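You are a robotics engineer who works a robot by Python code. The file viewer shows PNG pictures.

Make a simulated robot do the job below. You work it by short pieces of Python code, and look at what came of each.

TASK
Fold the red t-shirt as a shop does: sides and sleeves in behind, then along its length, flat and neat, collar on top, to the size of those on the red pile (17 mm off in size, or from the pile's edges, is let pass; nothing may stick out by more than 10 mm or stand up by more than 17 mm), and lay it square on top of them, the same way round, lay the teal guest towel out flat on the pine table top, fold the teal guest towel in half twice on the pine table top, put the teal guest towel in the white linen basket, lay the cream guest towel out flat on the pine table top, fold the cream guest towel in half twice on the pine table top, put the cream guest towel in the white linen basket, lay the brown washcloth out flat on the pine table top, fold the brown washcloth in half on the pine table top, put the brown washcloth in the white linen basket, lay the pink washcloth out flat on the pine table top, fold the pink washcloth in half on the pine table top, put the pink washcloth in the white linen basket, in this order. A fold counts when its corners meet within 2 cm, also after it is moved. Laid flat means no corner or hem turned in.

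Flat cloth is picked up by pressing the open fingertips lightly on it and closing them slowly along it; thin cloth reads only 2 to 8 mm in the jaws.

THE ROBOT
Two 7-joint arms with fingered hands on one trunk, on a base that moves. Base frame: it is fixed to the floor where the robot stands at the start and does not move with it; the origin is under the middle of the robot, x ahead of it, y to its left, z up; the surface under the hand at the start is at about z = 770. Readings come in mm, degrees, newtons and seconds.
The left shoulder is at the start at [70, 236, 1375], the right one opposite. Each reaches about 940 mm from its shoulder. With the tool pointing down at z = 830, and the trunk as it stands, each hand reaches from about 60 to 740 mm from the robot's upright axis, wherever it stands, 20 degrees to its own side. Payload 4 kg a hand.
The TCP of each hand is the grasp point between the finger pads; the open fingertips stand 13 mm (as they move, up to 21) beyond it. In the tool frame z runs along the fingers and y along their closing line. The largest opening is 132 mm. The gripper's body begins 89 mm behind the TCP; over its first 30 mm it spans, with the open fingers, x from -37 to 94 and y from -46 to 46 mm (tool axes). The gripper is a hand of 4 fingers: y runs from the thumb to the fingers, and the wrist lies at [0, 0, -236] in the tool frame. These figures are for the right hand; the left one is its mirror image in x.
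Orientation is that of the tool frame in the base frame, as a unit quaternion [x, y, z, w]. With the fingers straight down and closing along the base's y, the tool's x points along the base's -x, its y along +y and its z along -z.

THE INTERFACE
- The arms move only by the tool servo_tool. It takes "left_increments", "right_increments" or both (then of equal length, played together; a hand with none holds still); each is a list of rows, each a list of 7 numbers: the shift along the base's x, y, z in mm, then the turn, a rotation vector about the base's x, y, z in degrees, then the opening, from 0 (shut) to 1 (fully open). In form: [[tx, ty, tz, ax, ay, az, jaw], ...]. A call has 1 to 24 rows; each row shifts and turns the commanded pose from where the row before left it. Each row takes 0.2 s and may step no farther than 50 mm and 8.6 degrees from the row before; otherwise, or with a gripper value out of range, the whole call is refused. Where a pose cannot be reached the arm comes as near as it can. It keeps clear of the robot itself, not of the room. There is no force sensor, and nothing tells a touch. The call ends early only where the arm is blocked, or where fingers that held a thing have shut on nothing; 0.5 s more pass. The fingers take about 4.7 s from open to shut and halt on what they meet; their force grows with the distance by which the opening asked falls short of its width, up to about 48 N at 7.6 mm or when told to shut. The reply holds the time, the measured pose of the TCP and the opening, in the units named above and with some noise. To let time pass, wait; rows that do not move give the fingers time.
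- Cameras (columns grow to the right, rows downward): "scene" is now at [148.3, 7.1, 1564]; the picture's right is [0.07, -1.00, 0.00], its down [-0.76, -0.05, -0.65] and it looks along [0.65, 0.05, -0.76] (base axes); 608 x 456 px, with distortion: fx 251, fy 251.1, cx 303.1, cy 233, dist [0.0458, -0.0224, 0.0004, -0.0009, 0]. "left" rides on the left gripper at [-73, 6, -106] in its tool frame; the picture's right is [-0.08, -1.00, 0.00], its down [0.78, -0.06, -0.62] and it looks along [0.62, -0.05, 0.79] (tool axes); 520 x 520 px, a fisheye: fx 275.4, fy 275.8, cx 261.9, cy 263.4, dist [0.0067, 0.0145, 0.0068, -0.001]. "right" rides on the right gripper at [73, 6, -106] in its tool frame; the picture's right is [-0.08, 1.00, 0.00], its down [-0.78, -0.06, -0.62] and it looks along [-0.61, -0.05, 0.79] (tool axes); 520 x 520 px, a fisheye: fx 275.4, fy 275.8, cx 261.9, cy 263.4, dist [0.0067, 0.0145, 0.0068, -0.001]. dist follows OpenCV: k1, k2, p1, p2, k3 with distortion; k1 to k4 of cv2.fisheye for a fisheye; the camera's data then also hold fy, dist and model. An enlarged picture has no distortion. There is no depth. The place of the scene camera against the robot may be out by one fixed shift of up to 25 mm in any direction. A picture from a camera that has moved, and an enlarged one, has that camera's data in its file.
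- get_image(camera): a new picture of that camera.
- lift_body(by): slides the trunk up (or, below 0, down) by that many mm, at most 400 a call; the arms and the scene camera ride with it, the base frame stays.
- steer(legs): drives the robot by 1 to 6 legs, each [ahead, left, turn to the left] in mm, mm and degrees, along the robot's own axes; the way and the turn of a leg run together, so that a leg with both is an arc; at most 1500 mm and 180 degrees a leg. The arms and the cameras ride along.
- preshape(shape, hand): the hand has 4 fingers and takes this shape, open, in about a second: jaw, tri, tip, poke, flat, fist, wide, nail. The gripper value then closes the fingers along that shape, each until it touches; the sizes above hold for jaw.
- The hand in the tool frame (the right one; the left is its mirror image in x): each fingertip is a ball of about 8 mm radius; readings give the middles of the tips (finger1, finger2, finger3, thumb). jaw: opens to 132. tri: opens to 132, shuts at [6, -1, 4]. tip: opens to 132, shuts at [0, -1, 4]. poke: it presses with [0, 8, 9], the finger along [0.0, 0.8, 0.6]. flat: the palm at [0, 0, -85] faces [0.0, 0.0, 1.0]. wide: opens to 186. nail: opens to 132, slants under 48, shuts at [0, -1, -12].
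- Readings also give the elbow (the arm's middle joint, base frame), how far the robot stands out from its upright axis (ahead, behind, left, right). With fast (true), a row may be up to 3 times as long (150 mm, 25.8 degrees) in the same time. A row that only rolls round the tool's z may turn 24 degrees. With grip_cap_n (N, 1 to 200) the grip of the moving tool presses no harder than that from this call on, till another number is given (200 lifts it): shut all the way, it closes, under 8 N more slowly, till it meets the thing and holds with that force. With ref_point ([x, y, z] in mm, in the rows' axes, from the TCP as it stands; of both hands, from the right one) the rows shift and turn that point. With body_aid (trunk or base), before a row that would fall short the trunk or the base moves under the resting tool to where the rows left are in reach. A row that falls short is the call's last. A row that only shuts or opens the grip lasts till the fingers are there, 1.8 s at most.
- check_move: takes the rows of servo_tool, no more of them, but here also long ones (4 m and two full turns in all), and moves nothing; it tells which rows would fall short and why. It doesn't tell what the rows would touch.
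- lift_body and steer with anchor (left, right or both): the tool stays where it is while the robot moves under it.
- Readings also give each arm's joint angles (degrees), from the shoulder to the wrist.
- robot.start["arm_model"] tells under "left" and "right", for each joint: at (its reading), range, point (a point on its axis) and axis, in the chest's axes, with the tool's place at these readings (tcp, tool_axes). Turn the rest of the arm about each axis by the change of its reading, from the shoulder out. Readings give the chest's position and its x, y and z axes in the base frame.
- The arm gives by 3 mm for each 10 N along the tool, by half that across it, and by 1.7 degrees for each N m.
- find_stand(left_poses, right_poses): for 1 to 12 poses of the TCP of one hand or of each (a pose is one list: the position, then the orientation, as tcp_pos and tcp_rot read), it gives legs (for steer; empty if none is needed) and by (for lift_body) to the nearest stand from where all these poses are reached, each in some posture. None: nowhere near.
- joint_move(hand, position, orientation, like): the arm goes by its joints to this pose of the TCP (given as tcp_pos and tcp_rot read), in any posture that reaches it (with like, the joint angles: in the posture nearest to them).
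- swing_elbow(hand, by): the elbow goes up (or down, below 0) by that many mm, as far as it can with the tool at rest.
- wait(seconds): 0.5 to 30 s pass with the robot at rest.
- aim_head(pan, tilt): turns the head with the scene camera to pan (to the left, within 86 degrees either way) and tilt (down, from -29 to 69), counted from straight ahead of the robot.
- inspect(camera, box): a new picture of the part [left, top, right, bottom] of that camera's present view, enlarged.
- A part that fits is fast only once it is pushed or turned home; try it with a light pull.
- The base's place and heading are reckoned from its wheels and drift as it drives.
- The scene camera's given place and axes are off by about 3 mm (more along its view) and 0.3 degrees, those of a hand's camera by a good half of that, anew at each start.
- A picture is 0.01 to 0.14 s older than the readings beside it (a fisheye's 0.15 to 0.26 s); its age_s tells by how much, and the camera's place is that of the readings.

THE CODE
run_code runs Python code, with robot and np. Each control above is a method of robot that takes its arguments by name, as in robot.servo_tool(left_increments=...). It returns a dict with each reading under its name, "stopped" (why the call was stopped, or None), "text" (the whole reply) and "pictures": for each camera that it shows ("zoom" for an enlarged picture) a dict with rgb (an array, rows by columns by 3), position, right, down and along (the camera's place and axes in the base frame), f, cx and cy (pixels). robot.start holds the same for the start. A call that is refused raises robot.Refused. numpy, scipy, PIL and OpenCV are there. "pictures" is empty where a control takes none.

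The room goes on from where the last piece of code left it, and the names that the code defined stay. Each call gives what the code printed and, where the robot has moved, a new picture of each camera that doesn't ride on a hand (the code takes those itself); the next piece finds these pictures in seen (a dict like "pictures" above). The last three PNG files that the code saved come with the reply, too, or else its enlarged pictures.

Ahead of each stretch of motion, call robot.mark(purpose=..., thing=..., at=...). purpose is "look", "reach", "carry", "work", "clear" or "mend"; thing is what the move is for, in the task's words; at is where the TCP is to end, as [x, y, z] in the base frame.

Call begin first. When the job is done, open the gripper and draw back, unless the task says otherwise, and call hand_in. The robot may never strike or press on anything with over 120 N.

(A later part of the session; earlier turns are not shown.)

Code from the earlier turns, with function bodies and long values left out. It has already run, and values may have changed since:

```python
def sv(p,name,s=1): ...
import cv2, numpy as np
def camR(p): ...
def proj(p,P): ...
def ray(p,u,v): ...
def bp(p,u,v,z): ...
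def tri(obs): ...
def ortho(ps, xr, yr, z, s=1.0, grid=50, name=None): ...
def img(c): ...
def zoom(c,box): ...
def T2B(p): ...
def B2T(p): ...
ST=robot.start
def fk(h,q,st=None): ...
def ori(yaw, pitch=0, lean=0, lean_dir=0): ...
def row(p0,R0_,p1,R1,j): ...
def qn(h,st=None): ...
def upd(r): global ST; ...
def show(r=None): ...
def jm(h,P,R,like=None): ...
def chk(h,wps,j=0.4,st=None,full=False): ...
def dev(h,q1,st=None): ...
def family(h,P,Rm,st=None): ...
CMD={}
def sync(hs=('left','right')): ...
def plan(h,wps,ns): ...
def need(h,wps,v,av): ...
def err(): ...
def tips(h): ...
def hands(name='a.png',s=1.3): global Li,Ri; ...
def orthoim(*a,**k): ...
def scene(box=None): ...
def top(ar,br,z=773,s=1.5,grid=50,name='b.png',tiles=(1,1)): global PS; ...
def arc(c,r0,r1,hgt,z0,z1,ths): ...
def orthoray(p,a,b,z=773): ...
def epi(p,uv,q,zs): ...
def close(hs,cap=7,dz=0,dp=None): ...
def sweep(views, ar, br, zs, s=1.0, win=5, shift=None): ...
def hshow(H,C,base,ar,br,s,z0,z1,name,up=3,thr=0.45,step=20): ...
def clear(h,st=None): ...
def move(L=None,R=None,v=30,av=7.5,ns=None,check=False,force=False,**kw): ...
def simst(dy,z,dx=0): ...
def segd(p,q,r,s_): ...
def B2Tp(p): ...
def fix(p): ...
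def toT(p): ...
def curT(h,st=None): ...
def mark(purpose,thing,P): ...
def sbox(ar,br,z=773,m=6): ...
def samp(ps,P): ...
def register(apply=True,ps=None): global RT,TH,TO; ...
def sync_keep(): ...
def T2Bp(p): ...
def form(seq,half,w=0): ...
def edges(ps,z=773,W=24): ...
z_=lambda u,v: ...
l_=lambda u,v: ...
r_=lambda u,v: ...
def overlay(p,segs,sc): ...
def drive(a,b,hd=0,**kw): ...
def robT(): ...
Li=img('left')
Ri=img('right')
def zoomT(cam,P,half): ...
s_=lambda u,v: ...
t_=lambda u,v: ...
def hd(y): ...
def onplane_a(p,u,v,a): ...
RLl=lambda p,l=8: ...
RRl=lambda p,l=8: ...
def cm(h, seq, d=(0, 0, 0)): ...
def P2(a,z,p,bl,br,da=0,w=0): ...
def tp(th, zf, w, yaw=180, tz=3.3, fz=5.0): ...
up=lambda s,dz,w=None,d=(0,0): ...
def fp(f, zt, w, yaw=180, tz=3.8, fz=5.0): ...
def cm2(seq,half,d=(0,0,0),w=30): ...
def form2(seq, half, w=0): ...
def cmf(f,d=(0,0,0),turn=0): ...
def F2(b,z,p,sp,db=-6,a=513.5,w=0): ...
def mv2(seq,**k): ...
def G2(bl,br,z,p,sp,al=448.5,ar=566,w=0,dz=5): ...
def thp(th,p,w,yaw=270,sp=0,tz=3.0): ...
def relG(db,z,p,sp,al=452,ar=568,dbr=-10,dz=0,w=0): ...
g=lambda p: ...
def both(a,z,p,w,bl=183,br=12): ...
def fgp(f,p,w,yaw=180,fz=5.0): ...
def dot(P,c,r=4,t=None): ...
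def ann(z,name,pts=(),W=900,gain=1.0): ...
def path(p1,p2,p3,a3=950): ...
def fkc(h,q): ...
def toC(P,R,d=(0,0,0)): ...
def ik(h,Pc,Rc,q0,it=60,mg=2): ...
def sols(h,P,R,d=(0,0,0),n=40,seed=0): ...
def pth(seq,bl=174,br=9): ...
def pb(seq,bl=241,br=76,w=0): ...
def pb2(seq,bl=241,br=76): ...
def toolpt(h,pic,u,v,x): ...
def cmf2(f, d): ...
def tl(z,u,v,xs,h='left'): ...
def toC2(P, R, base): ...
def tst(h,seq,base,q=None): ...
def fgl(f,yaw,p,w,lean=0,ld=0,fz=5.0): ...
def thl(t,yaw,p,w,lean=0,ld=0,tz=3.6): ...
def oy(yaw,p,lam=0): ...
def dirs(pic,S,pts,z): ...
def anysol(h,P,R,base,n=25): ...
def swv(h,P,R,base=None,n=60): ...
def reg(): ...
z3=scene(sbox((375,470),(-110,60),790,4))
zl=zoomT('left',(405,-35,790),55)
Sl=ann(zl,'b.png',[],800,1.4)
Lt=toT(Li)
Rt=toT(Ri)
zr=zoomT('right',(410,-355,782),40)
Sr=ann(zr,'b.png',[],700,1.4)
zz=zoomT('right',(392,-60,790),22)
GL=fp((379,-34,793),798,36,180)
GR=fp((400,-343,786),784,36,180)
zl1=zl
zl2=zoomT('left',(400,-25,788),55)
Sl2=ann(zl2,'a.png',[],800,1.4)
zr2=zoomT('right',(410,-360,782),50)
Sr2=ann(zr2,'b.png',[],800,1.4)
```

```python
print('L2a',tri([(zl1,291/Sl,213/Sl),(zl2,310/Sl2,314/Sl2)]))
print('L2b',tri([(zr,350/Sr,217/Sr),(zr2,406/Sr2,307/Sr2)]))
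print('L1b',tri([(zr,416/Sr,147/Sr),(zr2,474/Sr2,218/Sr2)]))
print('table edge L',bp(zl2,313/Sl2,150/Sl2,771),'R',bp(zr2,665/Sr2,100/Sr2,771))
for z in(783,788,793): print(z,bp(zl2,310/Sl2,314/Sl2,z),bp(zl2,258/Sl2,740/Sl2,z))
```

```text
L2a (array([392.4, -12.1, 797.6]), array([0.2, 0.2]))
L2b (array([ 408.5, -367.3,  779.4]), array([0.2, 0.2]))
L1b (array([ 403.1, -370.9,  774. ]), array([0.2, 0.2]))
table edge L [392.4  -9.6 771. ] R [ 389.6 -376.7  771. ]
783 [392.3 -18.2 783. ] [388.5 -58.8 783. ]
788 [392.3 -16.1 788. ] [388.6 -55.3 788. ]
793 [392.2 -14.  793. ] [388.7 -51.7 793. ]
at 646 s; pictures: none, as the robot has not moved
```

```python
GL=fp((378,-34,799.5),802,38,180);GR=fp((395,-343,786.5),785,38,180)
move(L=[GL],R=[GR],ns=[3]);print(tips('left'),tips('right'))
close(['left','right'],dp={'left':-GL[1][:,1]*13,'right':-GR[1][:,1]*13+[0,0,0.8]})
for h in('left','right'):
    t=np.array(ST[h+'_fingertips']);print('gap',t[1,1]-t[3,1]-16)
zl=toT(zoom('left',[150,130,390,370]));zr=toT(zoom('right',[150,130,390,370]))
sv(np.hstack([(255*(z['rgb']/255.)**(1/1.5)).astype(np.uint8) for z in(zl,zr)]),'a.png',1.3)
```

```text
left T [405.8 -33.  804.7] err [ 0.9  1.  -0.4] ang 0.3 w 34.4 q [85, 18, -121, 111, -60, -18, 0]
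right T [ 423.2 -343.5  790.8] err [ 1.  -0.5  0.6] ang 0.3 w 36.6 q [85, 43, -125, 110, -56, -13, -27]
[[378.9 -10.3 798.2]
 [380.  -33.6 798.1]
 [378.7 -56.1 798. ]
 [433.5 -33.2 801.7]] [[ 395.9 -365.8  786.7]
 [ 395.4 -343.5  786.3]
 [ 395.7 -321.   786.1]
 [ 452.4 -343.6  785.6]]
left T [418.2 -33.7 804.2] err [ 0.3  0.3 -1.2] ang 0.3 w 14.4 q [86, 18, -122, 109, -59, -16, -2]
right T [ 435.7 -344.1  789.9] err [ 0.5 -1.1 -0.4] ang 0.3 w 13.7 q [86, 43, -124, 108, -56, -11, -28]
left w 8.9 [[-22.7, 10.0, 3.9], [0.1, 12.6, 5.3], [23.0, 9.9, 4.6], [-0.2, -8.6, 0.2]]
right w 9.2 [[22.9, 9.3, 3.9], [0.6, 11.4, 4.7], [-23.5, 9.5, 3.6], [-0.4, -9.6, 1.1]]
gap 5.199999999999999
gap 5.0
at 651 s; pictures: scene, a.png
```

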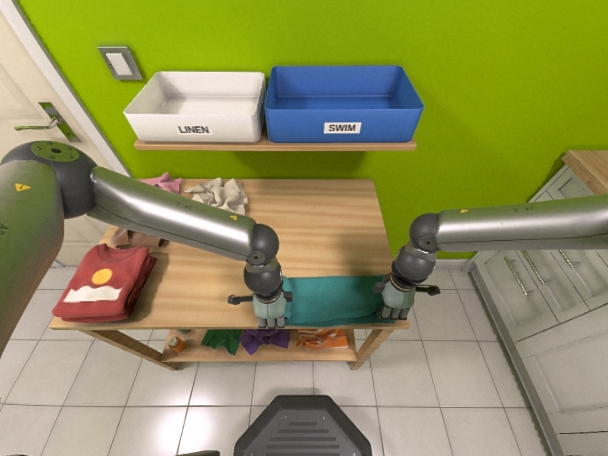

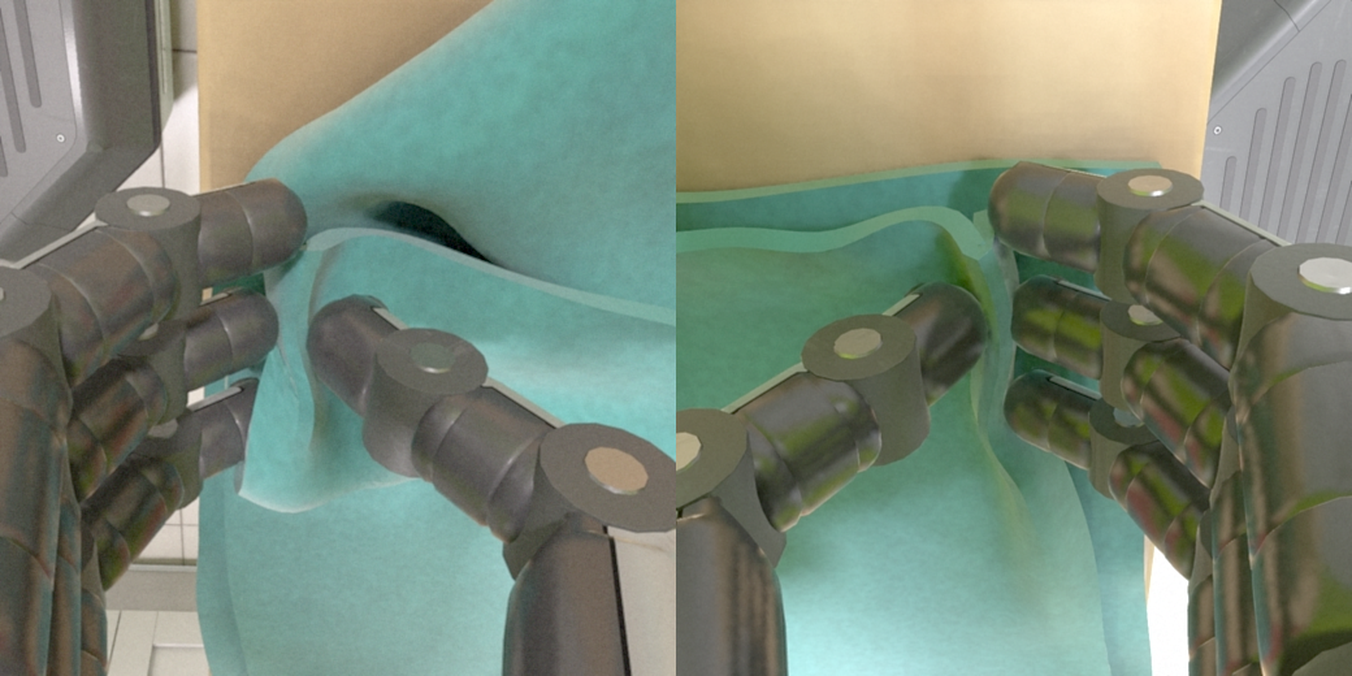

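```python
def pr(seq,c,half=196,w=0):
    return dict(L=[(np.array([a,(c[i] if hasattr(c,'__len__') else c)+half,z]),ori(180,p),w) for i,(a,z,p) in enumerate(seq)],R=[(np.array([a,(c[i] if hasattr(c,'__len__') else c)-half,z]),ori(180,p),w) for i,(a,z,p) in enumerate(seq)])
seq=[(440,900,0),(440,1000,-5),(420,1080,-10),(368,1078,-10),(366,1020,-5),(450,995,0),(560,905,10),(640,835,20),(676,793,25)]
for c in([-150,-110,-70,-40,-35,-35,-35,-35,-35],[-150,-120,-110,-100,-100,-100,-100,-100,-100]):
    print(cmf(pr(seq,c)))
print(cmf(pr(seq[2:],-35),d=(0,80,0)))
```

```text
left  row 4, 5, 8, 9 (row 4: joint 4, 5 at its end (1 is at the shoulder); short by 4 | right row 4, 5, 8, 9 (row 4: joint 4, 5 at its end (1 is at the shoulder); short by 2
left  row 4, 5, 8, 9 (row 4: joint 4, 5 at its end (1 is at the shoulder); short by 3 | right row 4, 5, 8, 9 (row 4: joint 4, 5 at its end (1 is at the shoulder); short by 3
left  row 2, 3, 6, 7 (row 2: joint 4 at its end (1 is at the shoulder); short by 33.0 | right row 2, 3, 6, 7 (row 2: joint 4 at its end (1 is at the shoulder); short by 35.0
at 651 s; pictures: scene
```

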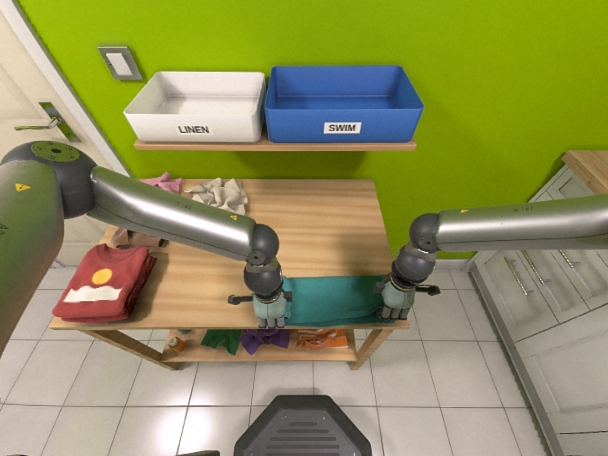

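```python
for pn,pf in[(10,5),(15,0),(5,10)]:
    seq=[(440,900,3),(440,1000,pn),(420,1075,pn),(372,1072,pn),(370,1020,pn),(450,995,pn),(560,905,pf),(640,835,pf),(676,793,pf)]
    print(pn,pf,cmf(pr(seq,[-150,-110,-70,-40,-35,-35,-35,-35,-35])))
    print('   base left 80:',cmf(pr(seq[2:],-35),d=(0,80,0)))
```

```text
10 5 ok
   base left 80: ok
15 0 ok
   base left 80: ok
5 10 left  row 9 (row 9: joint 3 at its end (1 is at the shoulder); short by 19.0 mm and 0 | right row 9 (row 9: joint 3 at its end (1 is at the shoulder); short by 29.0 mm and 0
   base left 80: left  row 7 (row 7: joint 3 at its end (1 is at the shoulder); short by 19.0 mm and 0 | right row 7 (row 7: joint 3 at its end (1 is at the shoulder); short by 17.0 mm and 0
at 651 s; pictures: scene
```

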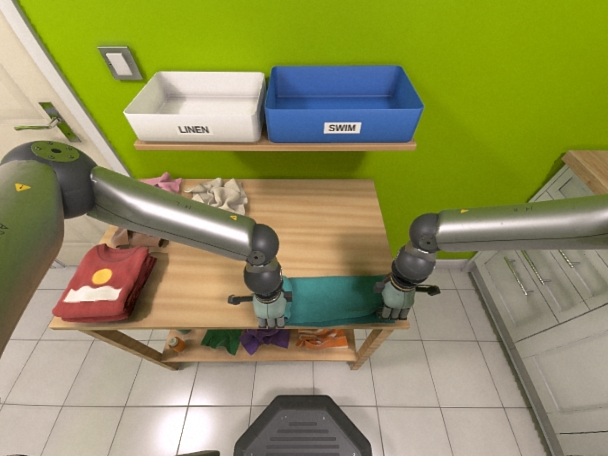

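```python
mark('work','teal guest towel',(676,-35,793))
seq=[(440,900,3),(440,1000,10),(420,1080,10),(372,1075,10),(370,1025,10)]
f=pr(seq,[-160,-115,-70,-40,-35]);f['L'][0]=(np.array([435,5,900]),ori(180,3),0)
move(**f,v=28)
z3=scene(sbox((360,420),(-270,200),880,45));ann(z3,'c.png',[],900,1.2);hands('a.png',1.0)
```

```text
left T [ 371.2  161.  1023.9] err [ 1.2  0.  -1.1] ang 0.4 w 5.9 q [126, 53, -128, 133, -73, 19, -16]
right T [ 371.3 -231.9 1024.3] err [ 1.3 -0.9 -0.7] ang 0.2 w 9.2 q [117, 31, -116, 130, -66, 21, 7]
at 659 s; pictures: scene, c.png, a.png
```

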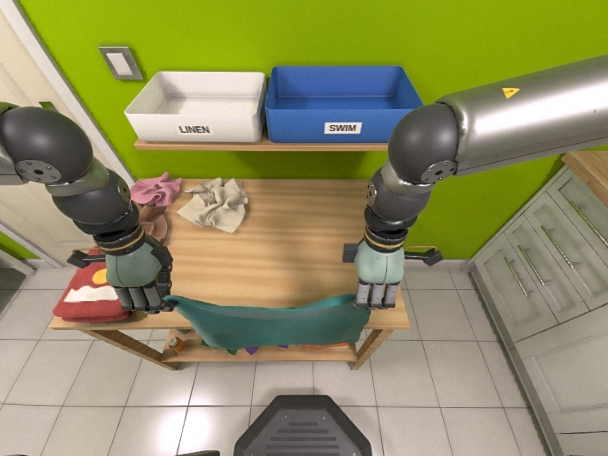

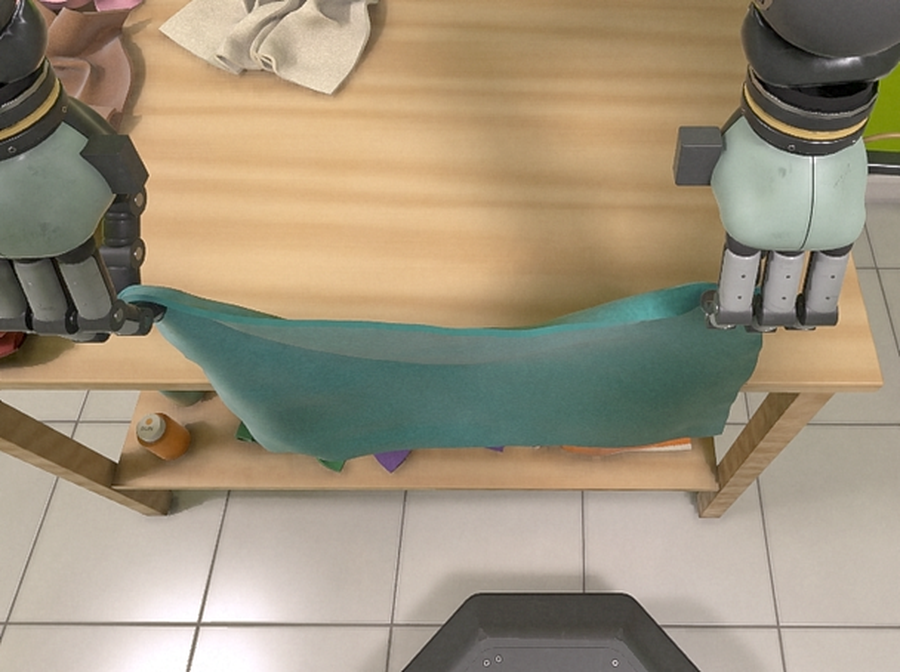

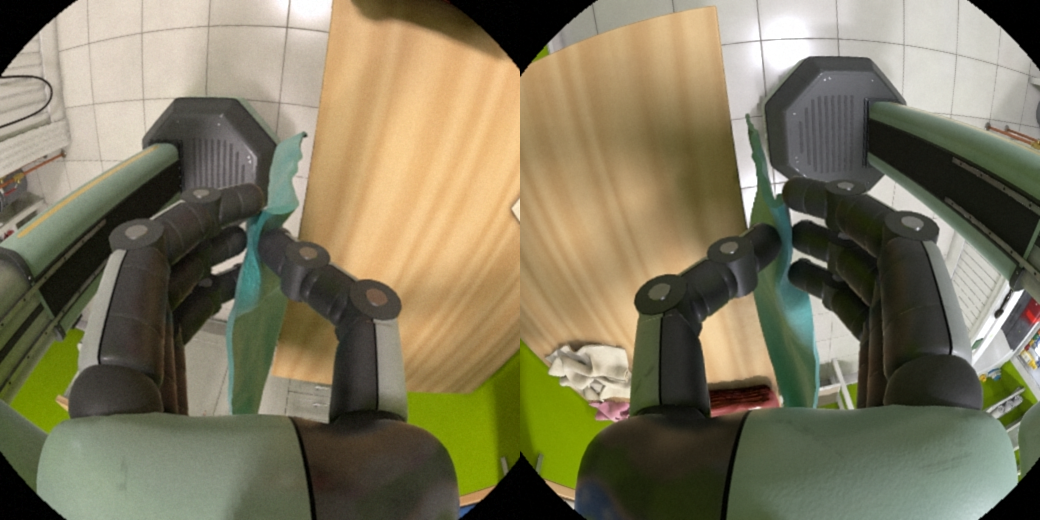

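```python
seq=[(450,995,10),(560,905,5),(640,835,5),(678,795,4)]
move(**pr(seq,-35,199),v=24)
mark('clear','teal guest towel',(690,-35,880))
f=pr([(690,796,0),(704,806,-3),(700,835,-6),(670,885,-5)],-35,199)
for k in 'LR': f[k]=[(P,R,w) for (P,R,_),w in zip(f[k],(26,32,36,36))]
move(**f,ns=[5,2,2,3]);upd(robot.wait(seconds=0.7))
top((370,760),(-300,230),s=1.8,tiles=(1,2));hands('a.png',1.0)
```

```text
left T [682.5 163.9 793.4] err [ 4.5 -0.1 -1.6] ang 0.1 w 4.1 q [79, 9, -131, 28, -60, 32, -60]
right T [ 682.9 -234.3  792.9] err [ 4.9 -0.3 -2.1] ang 0.1 w 9.2 q [78, -6, -141, 24, -56, 40, -43]
left T [669.6 164.2 884.3] err [-0.4  0.2 -0.7] ang 0.2 w 35.1 q [92, 31, -117, 69, -62, 7, -49]
right T [ 671.  -234.7  885. ] err [ 1.  -0.7 -0. ] ang 0.2 w 35.5 q [93, 14, -120, 67, -61, 10, -34]
at 667 s; pictures: scene, b.png, a.png
```

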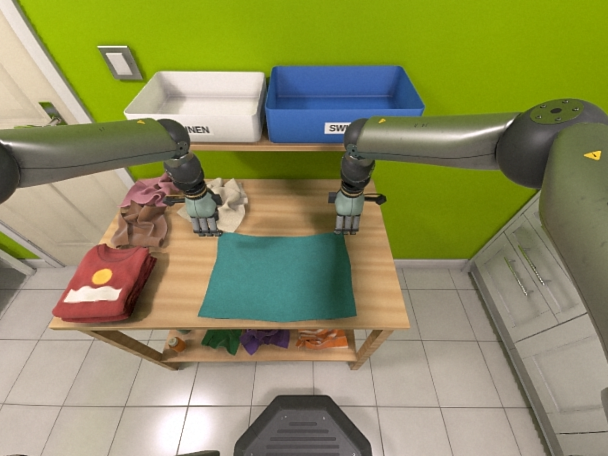

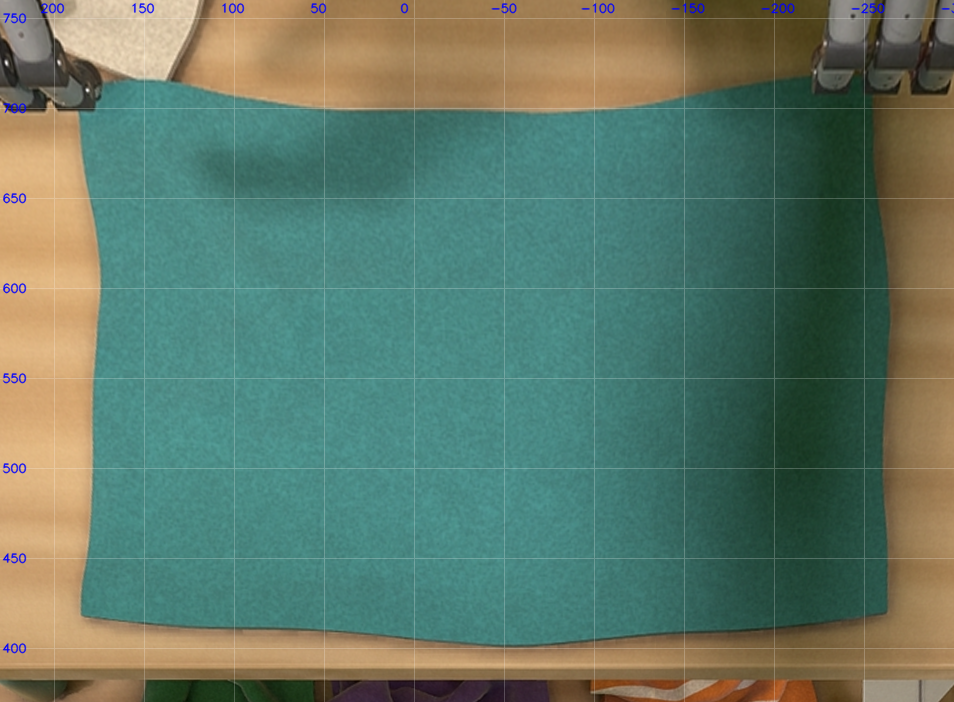

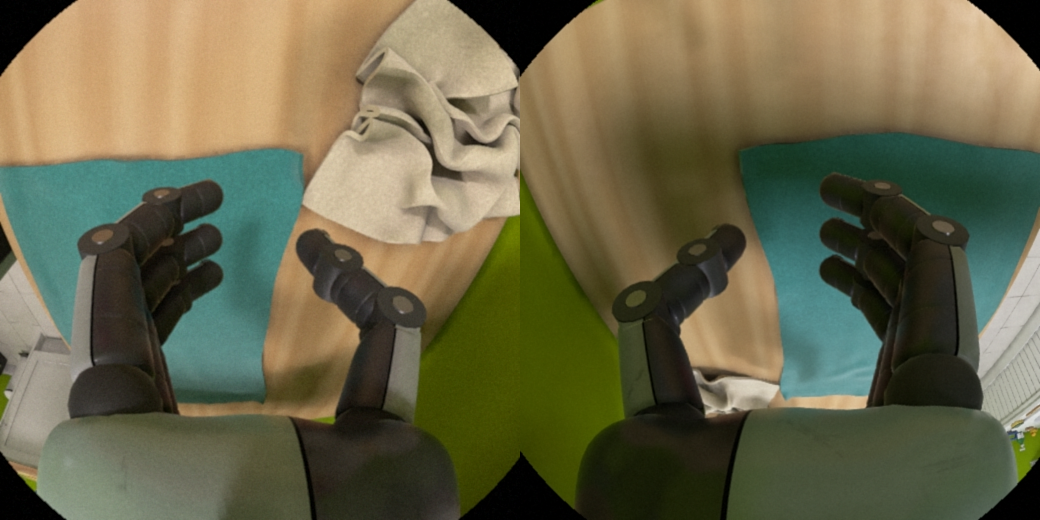

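```python
Rt=toT(Ri);Lt=toT(Li)
print('far-right',bp(Rt,(740-520),150,777),'far-left',bp(Lt,303,154,777))
path=[(-245,786,-2),(-200,860,0),(-40,900,0),(110,850,12),(165,795,22)]
def fs(base,near='left',an=445,af=692):
    out=[]
    for h in('left','right'):
        a=an if h==near else af;worst=0;q=np.array([90,25,-120,90,-60,0,70 if h=='left' else -110.])
        for b,z,p in path:
            Pc,Rc=toC2((a,b,z),ori(270,p),base);q2,e,_=ik(h,Pc,Rc,q,it=80)
            if e<1: q=q2
            worst=max(worst,e)
        out.append(round(worst))
    return out
res=[]
for near,hds in(('left',(15,25,35)),('right',(-15,-25,-35))):
    for hd_ in hds:
        for b0 in(-120,-80,-40,0,40):
            for dz in(0,-80):
                r=fs((52,b0,hd_,dz),near);res.append((max(r),near,hd_,b0,dz,r))
res.sort();[print(r) for r in res[:14]]
```

```text
far-right [ 711.9 -255.3  777. ] far-left [710.5 181.4 777. ]
(64, 'left', 15, -40, -80, [64, 62])
(66, 'left', 25, -120, -80, [53, 66])
(76, 'right', -25, 40, 0, [58, 76])
(84, 'left', 25, -80, -80, [74, 84])
(86, 'left', 35, -80, 0, [79, 86])
(91, 'left', 35, -120, -80, [82, 91])
(92, 'right', -15, -40, 0, [56, 92])
(92, 'right', -15, 0, 0, [89, 92])
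(95, 'left', 15, 0, -80, [95, 44])
(96, 'right', -15, 0, -80, [32, 96])
(99, 'left', 25, -40, -80, [99, 80])
(99, 'right', -25, 0, 0, [33, 99])
(100, 'left', 35, -40, 0, [100, 47])
(101, 'left', 25, -40, 0, [81, 101])
at 667 s; pictures: none, as the robot has not moved
```

```python
def rng(h,a,z,R,base,bs=range(-420,300,30)):
    ok=[];q0s=[np.array([90,25,-120,90,-60,0,70 if h=='left' else -110.]),np.array([70,-15,-110,50,-70,0,70 if h=='left' else -110.]),np.array([110,60,-130,110,-60,0,40 if h=='left' else -140.])]
    for b in bs:
        Pc,Rc=toC2((a,b,z),R,base)
        if any(ik(h,Pc,Rc,q,it=60)[1]<1 for q in q0s): ok.append(b)
    return (ok[0],ok[-1],len(ok)) if ok else None
for hd_ in(0,15,25):
  for dz in(0,-80):
    base=(55,0,hd_,dz)
    print(hd_,dz,'start L',rng('left',445,786,ori(270,0),base),'R',rng('right',688,786,ori(270,0),base),'| end L',rng('left',445,795,ori(270,20),base),'R',rng('right',688,795,ori(270,20),base),'| top L',rng('left',445,930,ori(270,0),base),'R',rng('right',688,930,ori(270,0),base))
```

```text
0 0 start L (-180, 270, 16) R (-420, 0, 15) | end L (-270, 270, 19) R (-420, -120, 11) | top L (-180, 270, 16) R (-420, 60, 17)
0 -80 start L (-180, 270, 16) R (-420, 60, 17) | end L (-300, 270, 20) R (-420, -90, 12) | top L (-180, 270, 16) R (-420, 60, 17)
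15 0 start L (-90, 270, 13) R (-420, 150, 20) | end L (-180, 270, 16) R (-420, 0, 15) | top L (-90, 270, 13) R (-420, 210, 22)
15 -80 start L (-90, 270, 13) R (-420, 180, 21) | end L (-180, 270, 16) R (-420, 60, 17) | top L (-90, 270, 13) R (-420, 210, 22)
25 0 start L (-30, 270, 11) R (-420, 210, 22) | end L (-120, 270, 14) R (-420, 90, 18) | top L (0, 270, 10) R (-420, 270, 24)
25 -80 start L (0, 270, 10) R (-420, 240, 23) | end L (-120, 270, 14) R (-420, 120, 19) | top L (-30, 270, 11) R (-420, 270, 23)
at 667 s; pictures: none, as the robot has not moved
```

```python
def sf(seq,an=445,af=688,w=0):
    # sideways formation: left far, right near, yaw 270
    return dict(L=[(np.array([af,b,z]),ori(270,p),w) for b,z,p in seq],R=[(np.array([an,b,z]),ori(270,p),w) for b,z,p in seq])
r=robT();print(r)
for a0 in(40,60):
  for b0 in(-230,-200,-170):
    d=(a0-r[0],b0-r[1],0)
    f=sf([(-240,860,0),(-245,786,-2),(-225,850,0),(-180,885,0)])
    f['L'].insert(0,(np.array([660,b0+200,880.]),ori(225,0),0));f['R'].insert(0,(np.array([560,b0-120,880.]),ori(225,0),0))
    print(a0,b0,'start',cmf(f,d=d))
    for rel in(80,110):
        g=sf([(b0+40,885,0),(b0+rel-25,835,10),(b0+rel,795,22)])
        g={k:f[k]+g[k] for k in 'LR'};print('    end rel',rel,cmf(g,d=d))
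```

```text
[  20.  -113.2    0.1]
40 -230 start left  row 2, 3, 4 (row 2: the arm would meet the other arm; short by 9.0 mm and 2.0 d
    end rel 80 left  row 2, 3, 4 (row 2: the arm would meet the other arm; short by 7.0 mm and 2.0 d | right row 8 (row 8: joint 2, 5 at its end (1 is at the shoulder); short by 6.0 mm and
    end rel 110 left  row 2, 3, 4 (row 2: the arm would meet the other arm; short by 7.0 mm and 2.0 d | right row 8 (row 8: joint 2, 5 at its end (1 is at the shoulder); short by 18.0 mm an
40 -200 start left  row 2, 3, 4 (row 2: the arm would meet the other arm; short by 16.0 mm and 3.0  | right row 4 (row 4: the arm would meet the other arm; short by 20.0 mm and 1.0 degree
    end rel 80 left  row 2, 3, 4 (row 2: the arm would meet the other arm; short by 16.0 mm and 3.0  | right row 4, 8 (row 4: the arm would meet the other arm; short by 20.0 mm and 1.0 deg
    end rel 110 left  row 2, 3, 4 (row 2: the arm would meet the other arm; short by 16.0 mm and 3.0  | right row 4, 8 (row 4: the arm would meet the other arm; short by 20.0 mm and 1.0 deg
40 -170 start left  row 2, 3, 4 (row 2: joint 2, 3 at its end (1 is at the shoulder); short by 24.0
    end rel 80 left  row 2, 3, 4 (row 2: joint 2, 3 at its end (1 is at the shoulder); short by 24.0 | right row 8 (row 8: joint 2, 5 at its end (1 is at the shoulder); short by 6.0 mm and
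    end rel 110 left  row 2, 3, 4 (row 2: joint 2, 3 at its end (1 is at the shoulder); short by 24.0 | right row 8 (row 8: joint 2, 5 at its end (1 is at the shoulder); short by 18.0 mm an
60 -230 start left  row 3 (row 3: the arm would meet the other arm; short by 19.0 mm and 0.0 degree
    end rel 80 left  row 3 (row 3: the arm would meet the other arm; short by 19.0 mm and 0.0 degree | right row 8 (row 8: joint 2, 5 at its end (1 is at the shoulder); short by 5.0 mm and
    end rel 110 left  row 3 (row 3: the arm would meet the other arm; short by 19.0 mm and 0.0 degree | right row 8 (row 8: joint 2, 5 at its end (1 is at the shoulder); short by 18.0 mm an
60 -200 start left  row 3 (row 3: joint 2, 3 at its end (1 is at the shoulder); short by 33.0 mm an
    end rel 80 left  row 3 (row 3: joint 2, 3 at its end (1 is at the shoulder); short by 33.0 mm an | right row 8 (row 8: joint 2, 5 at its end (1 is at the shoulder); short by 5.0 mm and
    end rel 110 left  row 3 (row 3: joint 2, 3 at its end (1 is at the shoulder); short by 33.0 mm an | right row 8 (row 8: joint 2, 5 at its end (1 is at the shoulder); short by 18.0 mm an
60 -170 start left  row 3, 4 (row 3: joint 2, 3 at its end (1 is at the shoulder); short by 75.0 mm
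    end rel 80 left  row 3, 4 (row 3: joint 2, 3 at its end (1 is at the shoulder); short by 75.0 mm | right row 8 (row 8: joint 2, 5 at its end (1 is at the shoulder); short by 5.0 mm and
    end rel 110 left  row 3, 4 (row 3: joint 2, 3 at its end (1 is at the shoulder); short by 75.0 mm | right row 8 (row 8: joint 2, 5 at its end (1 is at the shoulder); short by 18.0 mm an
at 667 s; pictures: scene
```

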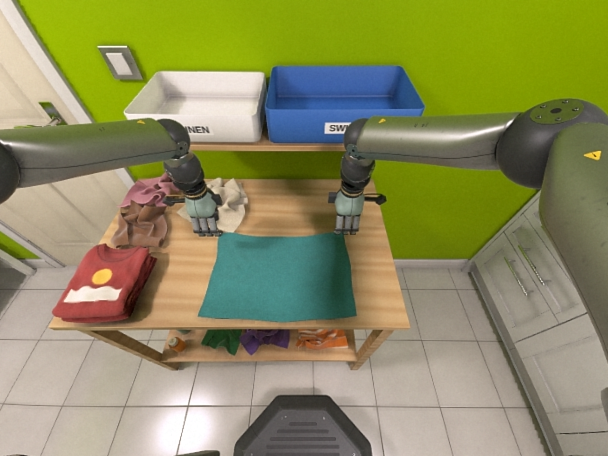

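```python
def sg(seq,near,yl,yr,an=443,af=689,w=0):
    al,ar=(an,af) if near=='left' else (af,an)
    o=lambda y,p: ori(y,p if y==270 else -p)
    return dict(L=[(np.array([al,b,z]),o(yl,p),w) for b,z,p in seq],R=[(np.array([ar,b,z]),o(yr,p),w) for b,z,p in seq])
r=robT()
def trial(near,yl,yr,a0,b0,rel,hd_=0,dz=0):
    d=(a0-r[0],b0-r[1],dz)
    f=sg([(-240,860,0),(-243,786,-2),(-225,850,0),(b0+rel-50,885,0),(b0+rel-20,835,10),(b0+rel,795,22)],near,yl,yr)
    for k,y,sg_ in(('L',yl,1),('R',yr,-1)):
        P=f[k][0][0];f[k].insert(0,(np.array([(P[0]+670+d[0])/2,(P[1]+CMD['left' if k=='L' else 'right'][0][1]+d[1])/2+sg_*30,880.]),ori((180+y)/2,0),0))
    return cmf(f,d=d,turn=hd_)
for a0 in(45,65):
    for b0 in(-240,-210): print('R near 90/90',a0,b0,trial('right',90,90,a0,b0,100));print('R near 270/90',a0,b0,trial('right',270,90,a0,b0,100))
    for b0,rel in((-85,-110),(-110,-90)): print('L near',a0,b0,trial('left',270,270,a0,b0,rel))
    print('L near hd12',a0,trial('left',270,270,a0,-150,-10,12))
```

```text
R near 90/90 45 -240 left  row 3 (row 3: joint 3 at its end (1 is at the shoulder); short by 25.0 mm and 1 | right row 7 (row 7: joint 2, 5 at its end (1 is at the shoulder); short by 14.0 mm an
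R near 270/90 45 -240 left  row 3 (row 3: the arm would meet the other arm; short by 68.0 mm and 2.0 degree | right row 7 (row 7: joint 2, 5 at its end (1 is at the shoulder); short by 14.0 mm an
R near 90/90 45 -210 left  row 3, 4 (row 3: the arm would meet the other arm; short by 59.0 mm and 2.0 deg | right row 4, 7 (row 4: the arm would meet the other arm; short by 39.0 mm and 1.0 deg
R near 270/90 45 -210 left  row 2, 3, 4 (row 2: the arm would meet the other arm; short by 10.0 mm and 3.0  | right row 4, 7 (row 4: the arm would meet the other arm; short by 40.0 mm and 1.0 deg
L near 45 -85 right row 7 (row 7: joint 3 at its end (1 is at the shoulder); short by 16.0 mm and 4
L near 45 -110 right row 7 (row 7: joint 3 at its end (1 is at the shoulder); short by 21.0 mm and 6
L near hd12 45 right row 7 (row 7: joint 3 at its end (1 is at the shoulder); short by 9.0 mm and 2.
R near 90/90 65 -240 right row 7 (row 7: joint 2, 5 at its end (1 is at the shoulder); short by 12.0 mm an
R near 270/90 65 -240 right row 7 (row 7: joint 2, 5 at its end (1 is at the shoulder); short by 12.0 mm an
R near 90/90 65 -210 left  row 3 (row 3: joint 2, 3 at its end (1 is at the shoulder); short by 13.0 mm an | right row 7 (row 7: joint 2, 5 at its end (1 is at the shoulder); short by 12.0 mm an
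R near 270/90 65 -210 left  row 3 (row 3: joint 2, 3 at its end (1 is at the shoulder); short by 13.0 mm an | right row 7 (row 7: joint 2, 5 at its end (1 is at the shoulder); short by 12.0 mm an
L near 65 -85 ok
L near 65 -110 right row 7 (row 7: joint 3 at its end (1 is at the shoulder); short by 7.0 mm and 2.
L near hd12 65 ok
at 667 s; pictures: scene
```

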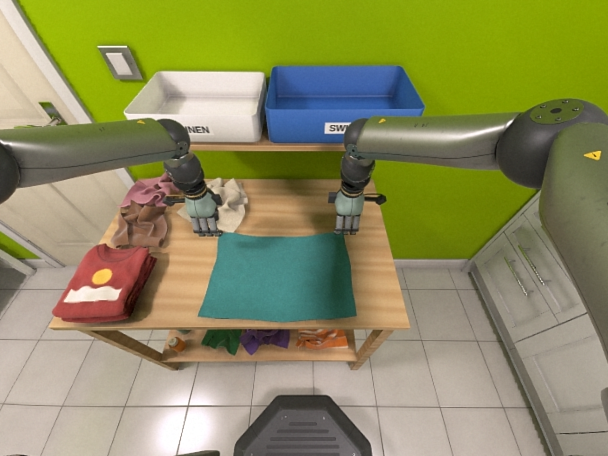

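```python
mark('reach','teal guest towel',(565,-248,800))
r=robT();dx,dy=65-r[0],-78-r[1]
Ls=[((590,40,885),ori(210,0),34),((470,-150,870),ori(245,0),34),((443-dx,-248-dy,840),ori(270,0),34)]
Rs=[((655,-255,875),ori(210,0),34),((648,-270,860),ori(245,0),34),((689-dx,-242-dy,840),ori(270,0),34)]
move(L=Ls,R=Rs,v=32)
drive(65,-78);reg();print(clear('right').round());show();hands('a.png')
Lt=toT(Li);Rt=toT(Ri)
sv(np.hstack([orthoim(Lt,(390,500),(-310,-200),777,4,grid=20),orthoim(Rt,(630,740),(-310,-200),777,4,grid=20)]),'b.png')
```

```text
left T [ 398.1 -283.6  839.5] err [ 0.1 -0.3 -0.5] ang 0.1 w 34.0 q [79, -19, -108, 74, -74, -6, 94]
right T [ 643.7 -279.3  839. ] err [-0.3 -2.1 -1. ] ang 0.4 w 35.5 q [91, 16, -127, 66, -56, 15, -126]
leg [45.  35.2 -0.1] stopped None now [ 59.9 -69.8  -0.2]
edges {'R': 22, 'L': 10, 'F': 28} da,db,mrad,dw [ 0.8  1.7 -1.7  0.6] mad 0.52
[245.  51.  30.  52. 201. 145.  93.]
t 673.5 stopped None base [55.2, -76.9, -2.6] chest [64.6, -79.6, 1306.0]
left T [ 443.1 -250.9  839.1] y [-0.0, -1.0, 0.0] z [-0.0, -0.0, -1.0] w 34.0 q [79.1, -19.2, -107.6, 74.2, -73.9, -6.4, 94.0] elb [ 441.8   17.2 1236.8]
right T [ 688.5 -246.5  838.7] y [-0.0, -1.0, 0.0] z [-0.0, -0.0, -1.0] w 35.5 q [91.3, 16.3, -126.6, 66.3, -56.5, 14.8, -125.9] elb [ 472.3 -384.6 1296.1]
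at 674 s; pictures: scene, a.png, b.png
```

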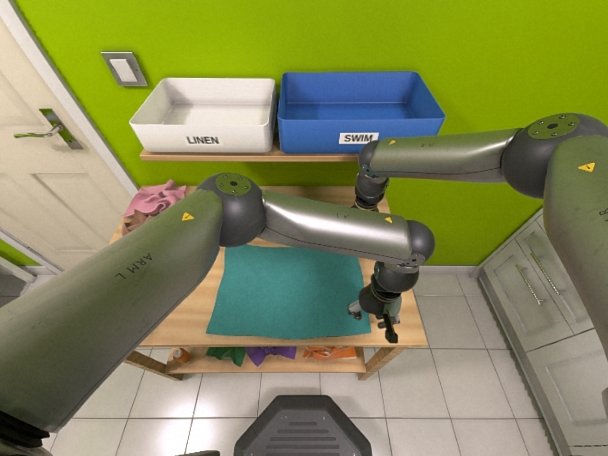

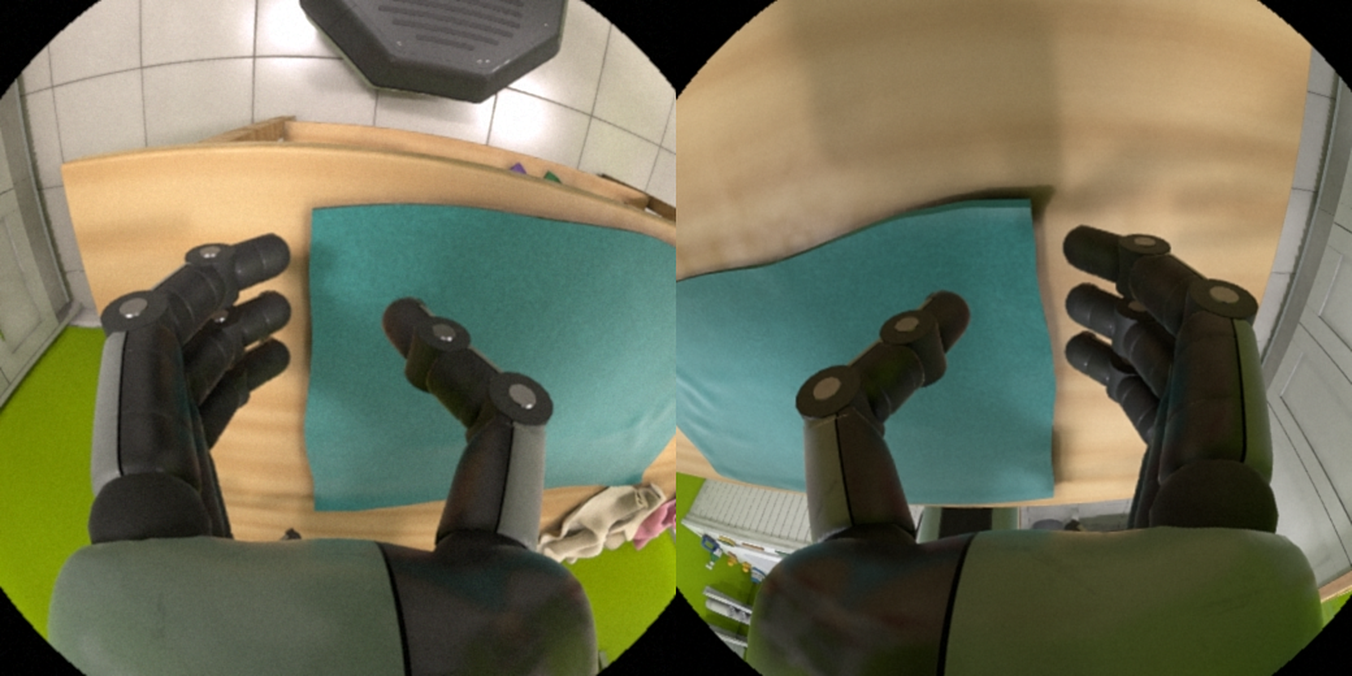

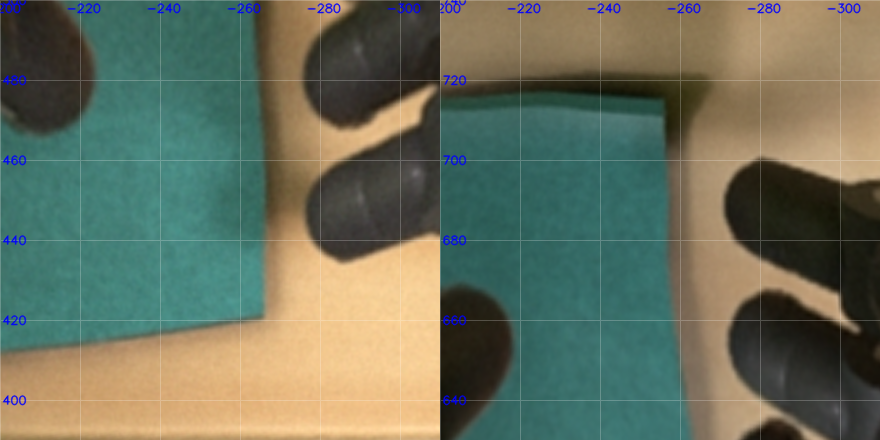

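```python
GL=fp((445,-280,780),782.5,35,270);GR=fp((688,-271,778.5),780.5,35,270)
move(L=[up(GL,14),GL],R=[up(GR,14),GR],ns=[2,2]);print(tips('left'),tips('right'))
close(['left','right'],dp={'left':[0,12,0.5],'right':[0,12,0.5]})
def gaps():
    return [round(np.array(ST[h+'_fingertips'])[1,1]-np.array(ST[h+'_fingertips'])[3,1]-16,1) for h in('left','right')]
def pinchpic(name='a.png',box=(150,130,390,370)):
    global zl,zr
    zl=toT(zoom('left',list(box)));zr=toT(zoom('right',list(box)))
    sv(np.hstack([(255*(z['rgb']/255.)**(1/1.4)).astype(np.uint8) for z in(zl,zr)]),name,1.25)
print(gaps());pinchpic()
```

```text
left T [ 443.6 -255.6  787.8] err [-1.4 -0.9  2.2] ang 0.4 w 34.8 q [74, -23, -113, 64, -71, -7, 89]
right T [ 688.3 -244.8  784.5] err [0.3 0.8 0.6] ang 0.2 w 34.8 q [84, 14, -125, 58, -54, 14, -130]
[[ 421.4 -280.1  782.1]
 [ 443.4 -279.6  781.7]
 [ 465.8 -281.5  782.2]
 [ 443.6 -228.1  785.4]] [[ 710.1 -270.3  778.7]
 [ 688.2 -270.7  779.1]
 [ 665.3 -270.2  778.7]
 [ 687.8 -218.   781.7]]
left T [ 443.9 -243.3  786.8] err [-1.1 -0.6  0.7] ang 0.4 w 16.6 q [74, -21, -113, 67, -70, -8, 90]
right T [ 688.6 -232.1  785.2] err [0.6 1.4 0.8] ang 0.3 w 1.9 q [84, 12, -125, 57, -55, 14, -129]
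left w 9.2 [[-23.4, 9.3, 3.3], [0.0, 10.3, 4.4], [22.7, 9.5, 4.1], [0.4, -9.6, 0.9]]
right w 0.0 [[23.7, 1.7, 3.9], [0.8, 8.4, 6.5], [-23.1, 1.0, 5.1], [0.4, -13.1, 3.7]]
[np.float64(3.9), np.float64(5.5)]
at 679 s; pictures: scene, a.png
```

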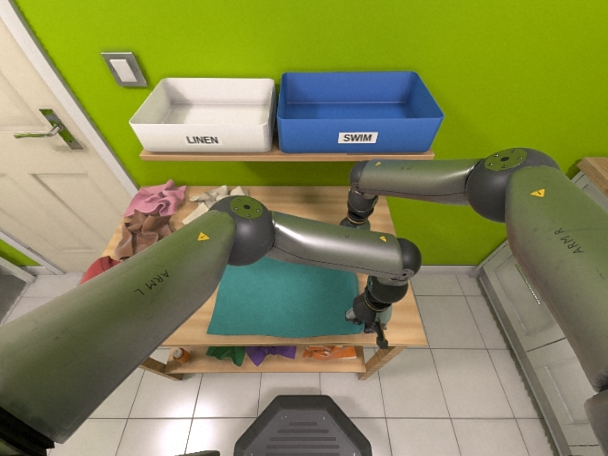

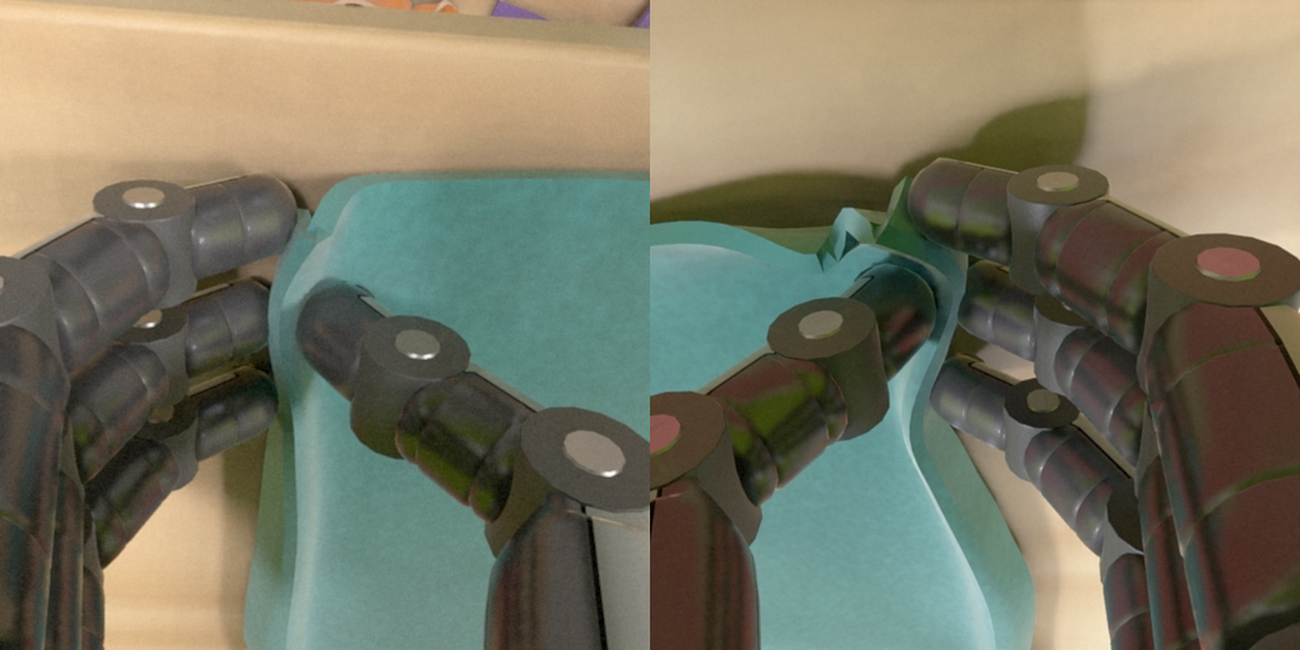

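```python
mark('work','teal guest towel',(565,160,790))
def sq(seq,an=444,af=688,w=0,db=10):
    return dict(L=[(np.array([an,b,z]),ori(270,p),w) for b,z,p in seq],R=[(np.array([af,b+db,z]),ori(270,p),w) for b,z,p in seq])
move(**sq([(-236,820,0),(-218,857,0),(-190,882,0)]),v=18)
print(clear('right').round())
r=robT();drive(62,r[1]+255);reg();show()
top((380,740),(-200,260),s=2,tiles=(1,2));hands('a.png',1.1)
```

```text
left T [ 443.9 -190.   882. ] err [-0.1 -0.  -0. ] ang 0.4 w 8.1 q [88, -9, -108, 93, -73, -3, 102]
right T [ 688.4 -179.   882.7] err [0.4 1.  0.7] ang 0.3 w 0.0 q [94, 11, -120, 66, -64, 15, -123]
[246.  54.  31.  34. 205. 152.  98.]
leg [  2.7 255.    0.1] stopped None now [ 65.8 177.6   0.2]
edges {'R': 49, 'L': 15, 'F': 30} da,db,mrad,dw [2.7 4.6 1.8 1.3] mad 0.19
t 684.1 stopped None base [72.7, 172.6, -2.3] chest [77.7, 169.3, 1301.3]
left T [444.9  58.5 882. ] y [0.0, -1.0, -0.0] z [0.01, 0.0, -1.0] w 8.1 q [88.5, -8.9, -107.5, 93.4, -72.9, -3.1, 102.1] elb [ 472.4  329.  1283.2]
right T [689.4  68.7 882.4] y [0.0, -1.0, -0.0] z [-0.0, 0.0, -1.0] w 0.0 q [93.6, 10.7, -120.1, 65.6, -64.0, 14.9, -122.5] elb [ 482.5  -95.7 1307.9]
at 685 s; pictures: scene, b.png, a.png
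```

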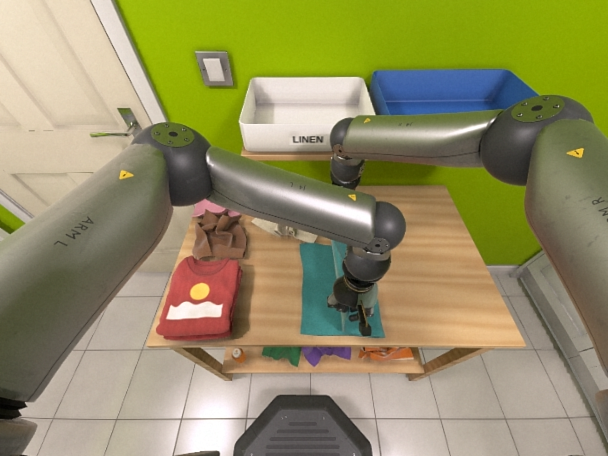

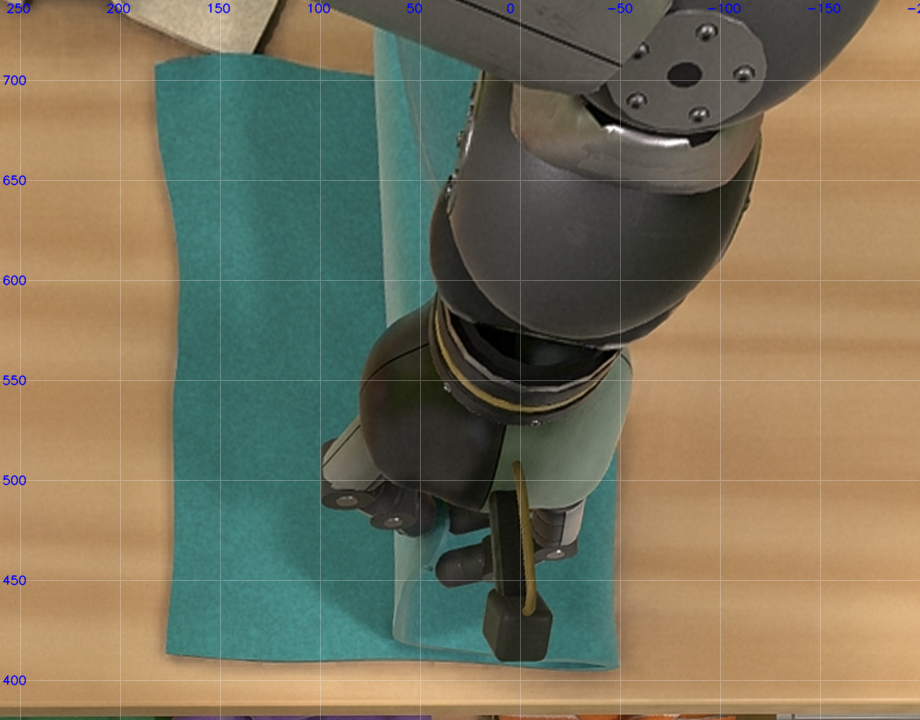

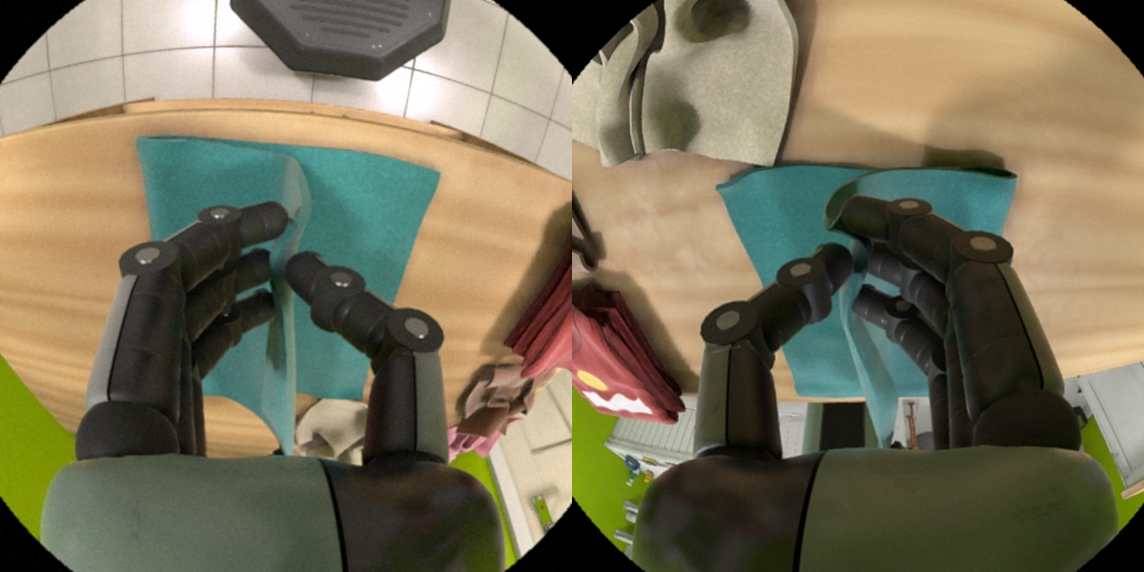

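```python
show()
```

```text
t 684.1 stopped None base [72.7, 172.6, -2.3] chest [77.7, 169.3, 1301.3]
left T [444.9  58.5 882. ] y [0.0, -1.0, -0.0] z [0.01, 0.0, -1.0] w 8.1 q [88.5, -8.9, -107.5, 93.4, -72.9, -3.1, 102.1] elb [ 472.4  329.  1283.2]
right T [689.4  68.7 882.4] y [0.0, -1.0, -0.0] z [-0.0, 0.0, -1.0] w 0.0 q [93.6, 10.7, -120.1, 65.6, -64.0, 14.9, -122.5] elb [ 482.5  -95.7 1307.9]
at 685 s; pictures: none, as the robot has not moved
```

```python
p=scene();sv(p['rgb'],'s.png',2) if False else None
from PIL import Image
Image.fromarray(p['rgb']).resize((1216,912),Image.LANCZOS).save('s.png')
hands('a.png')
```

```text
at 685 s; pictures: s.png, a.png
```

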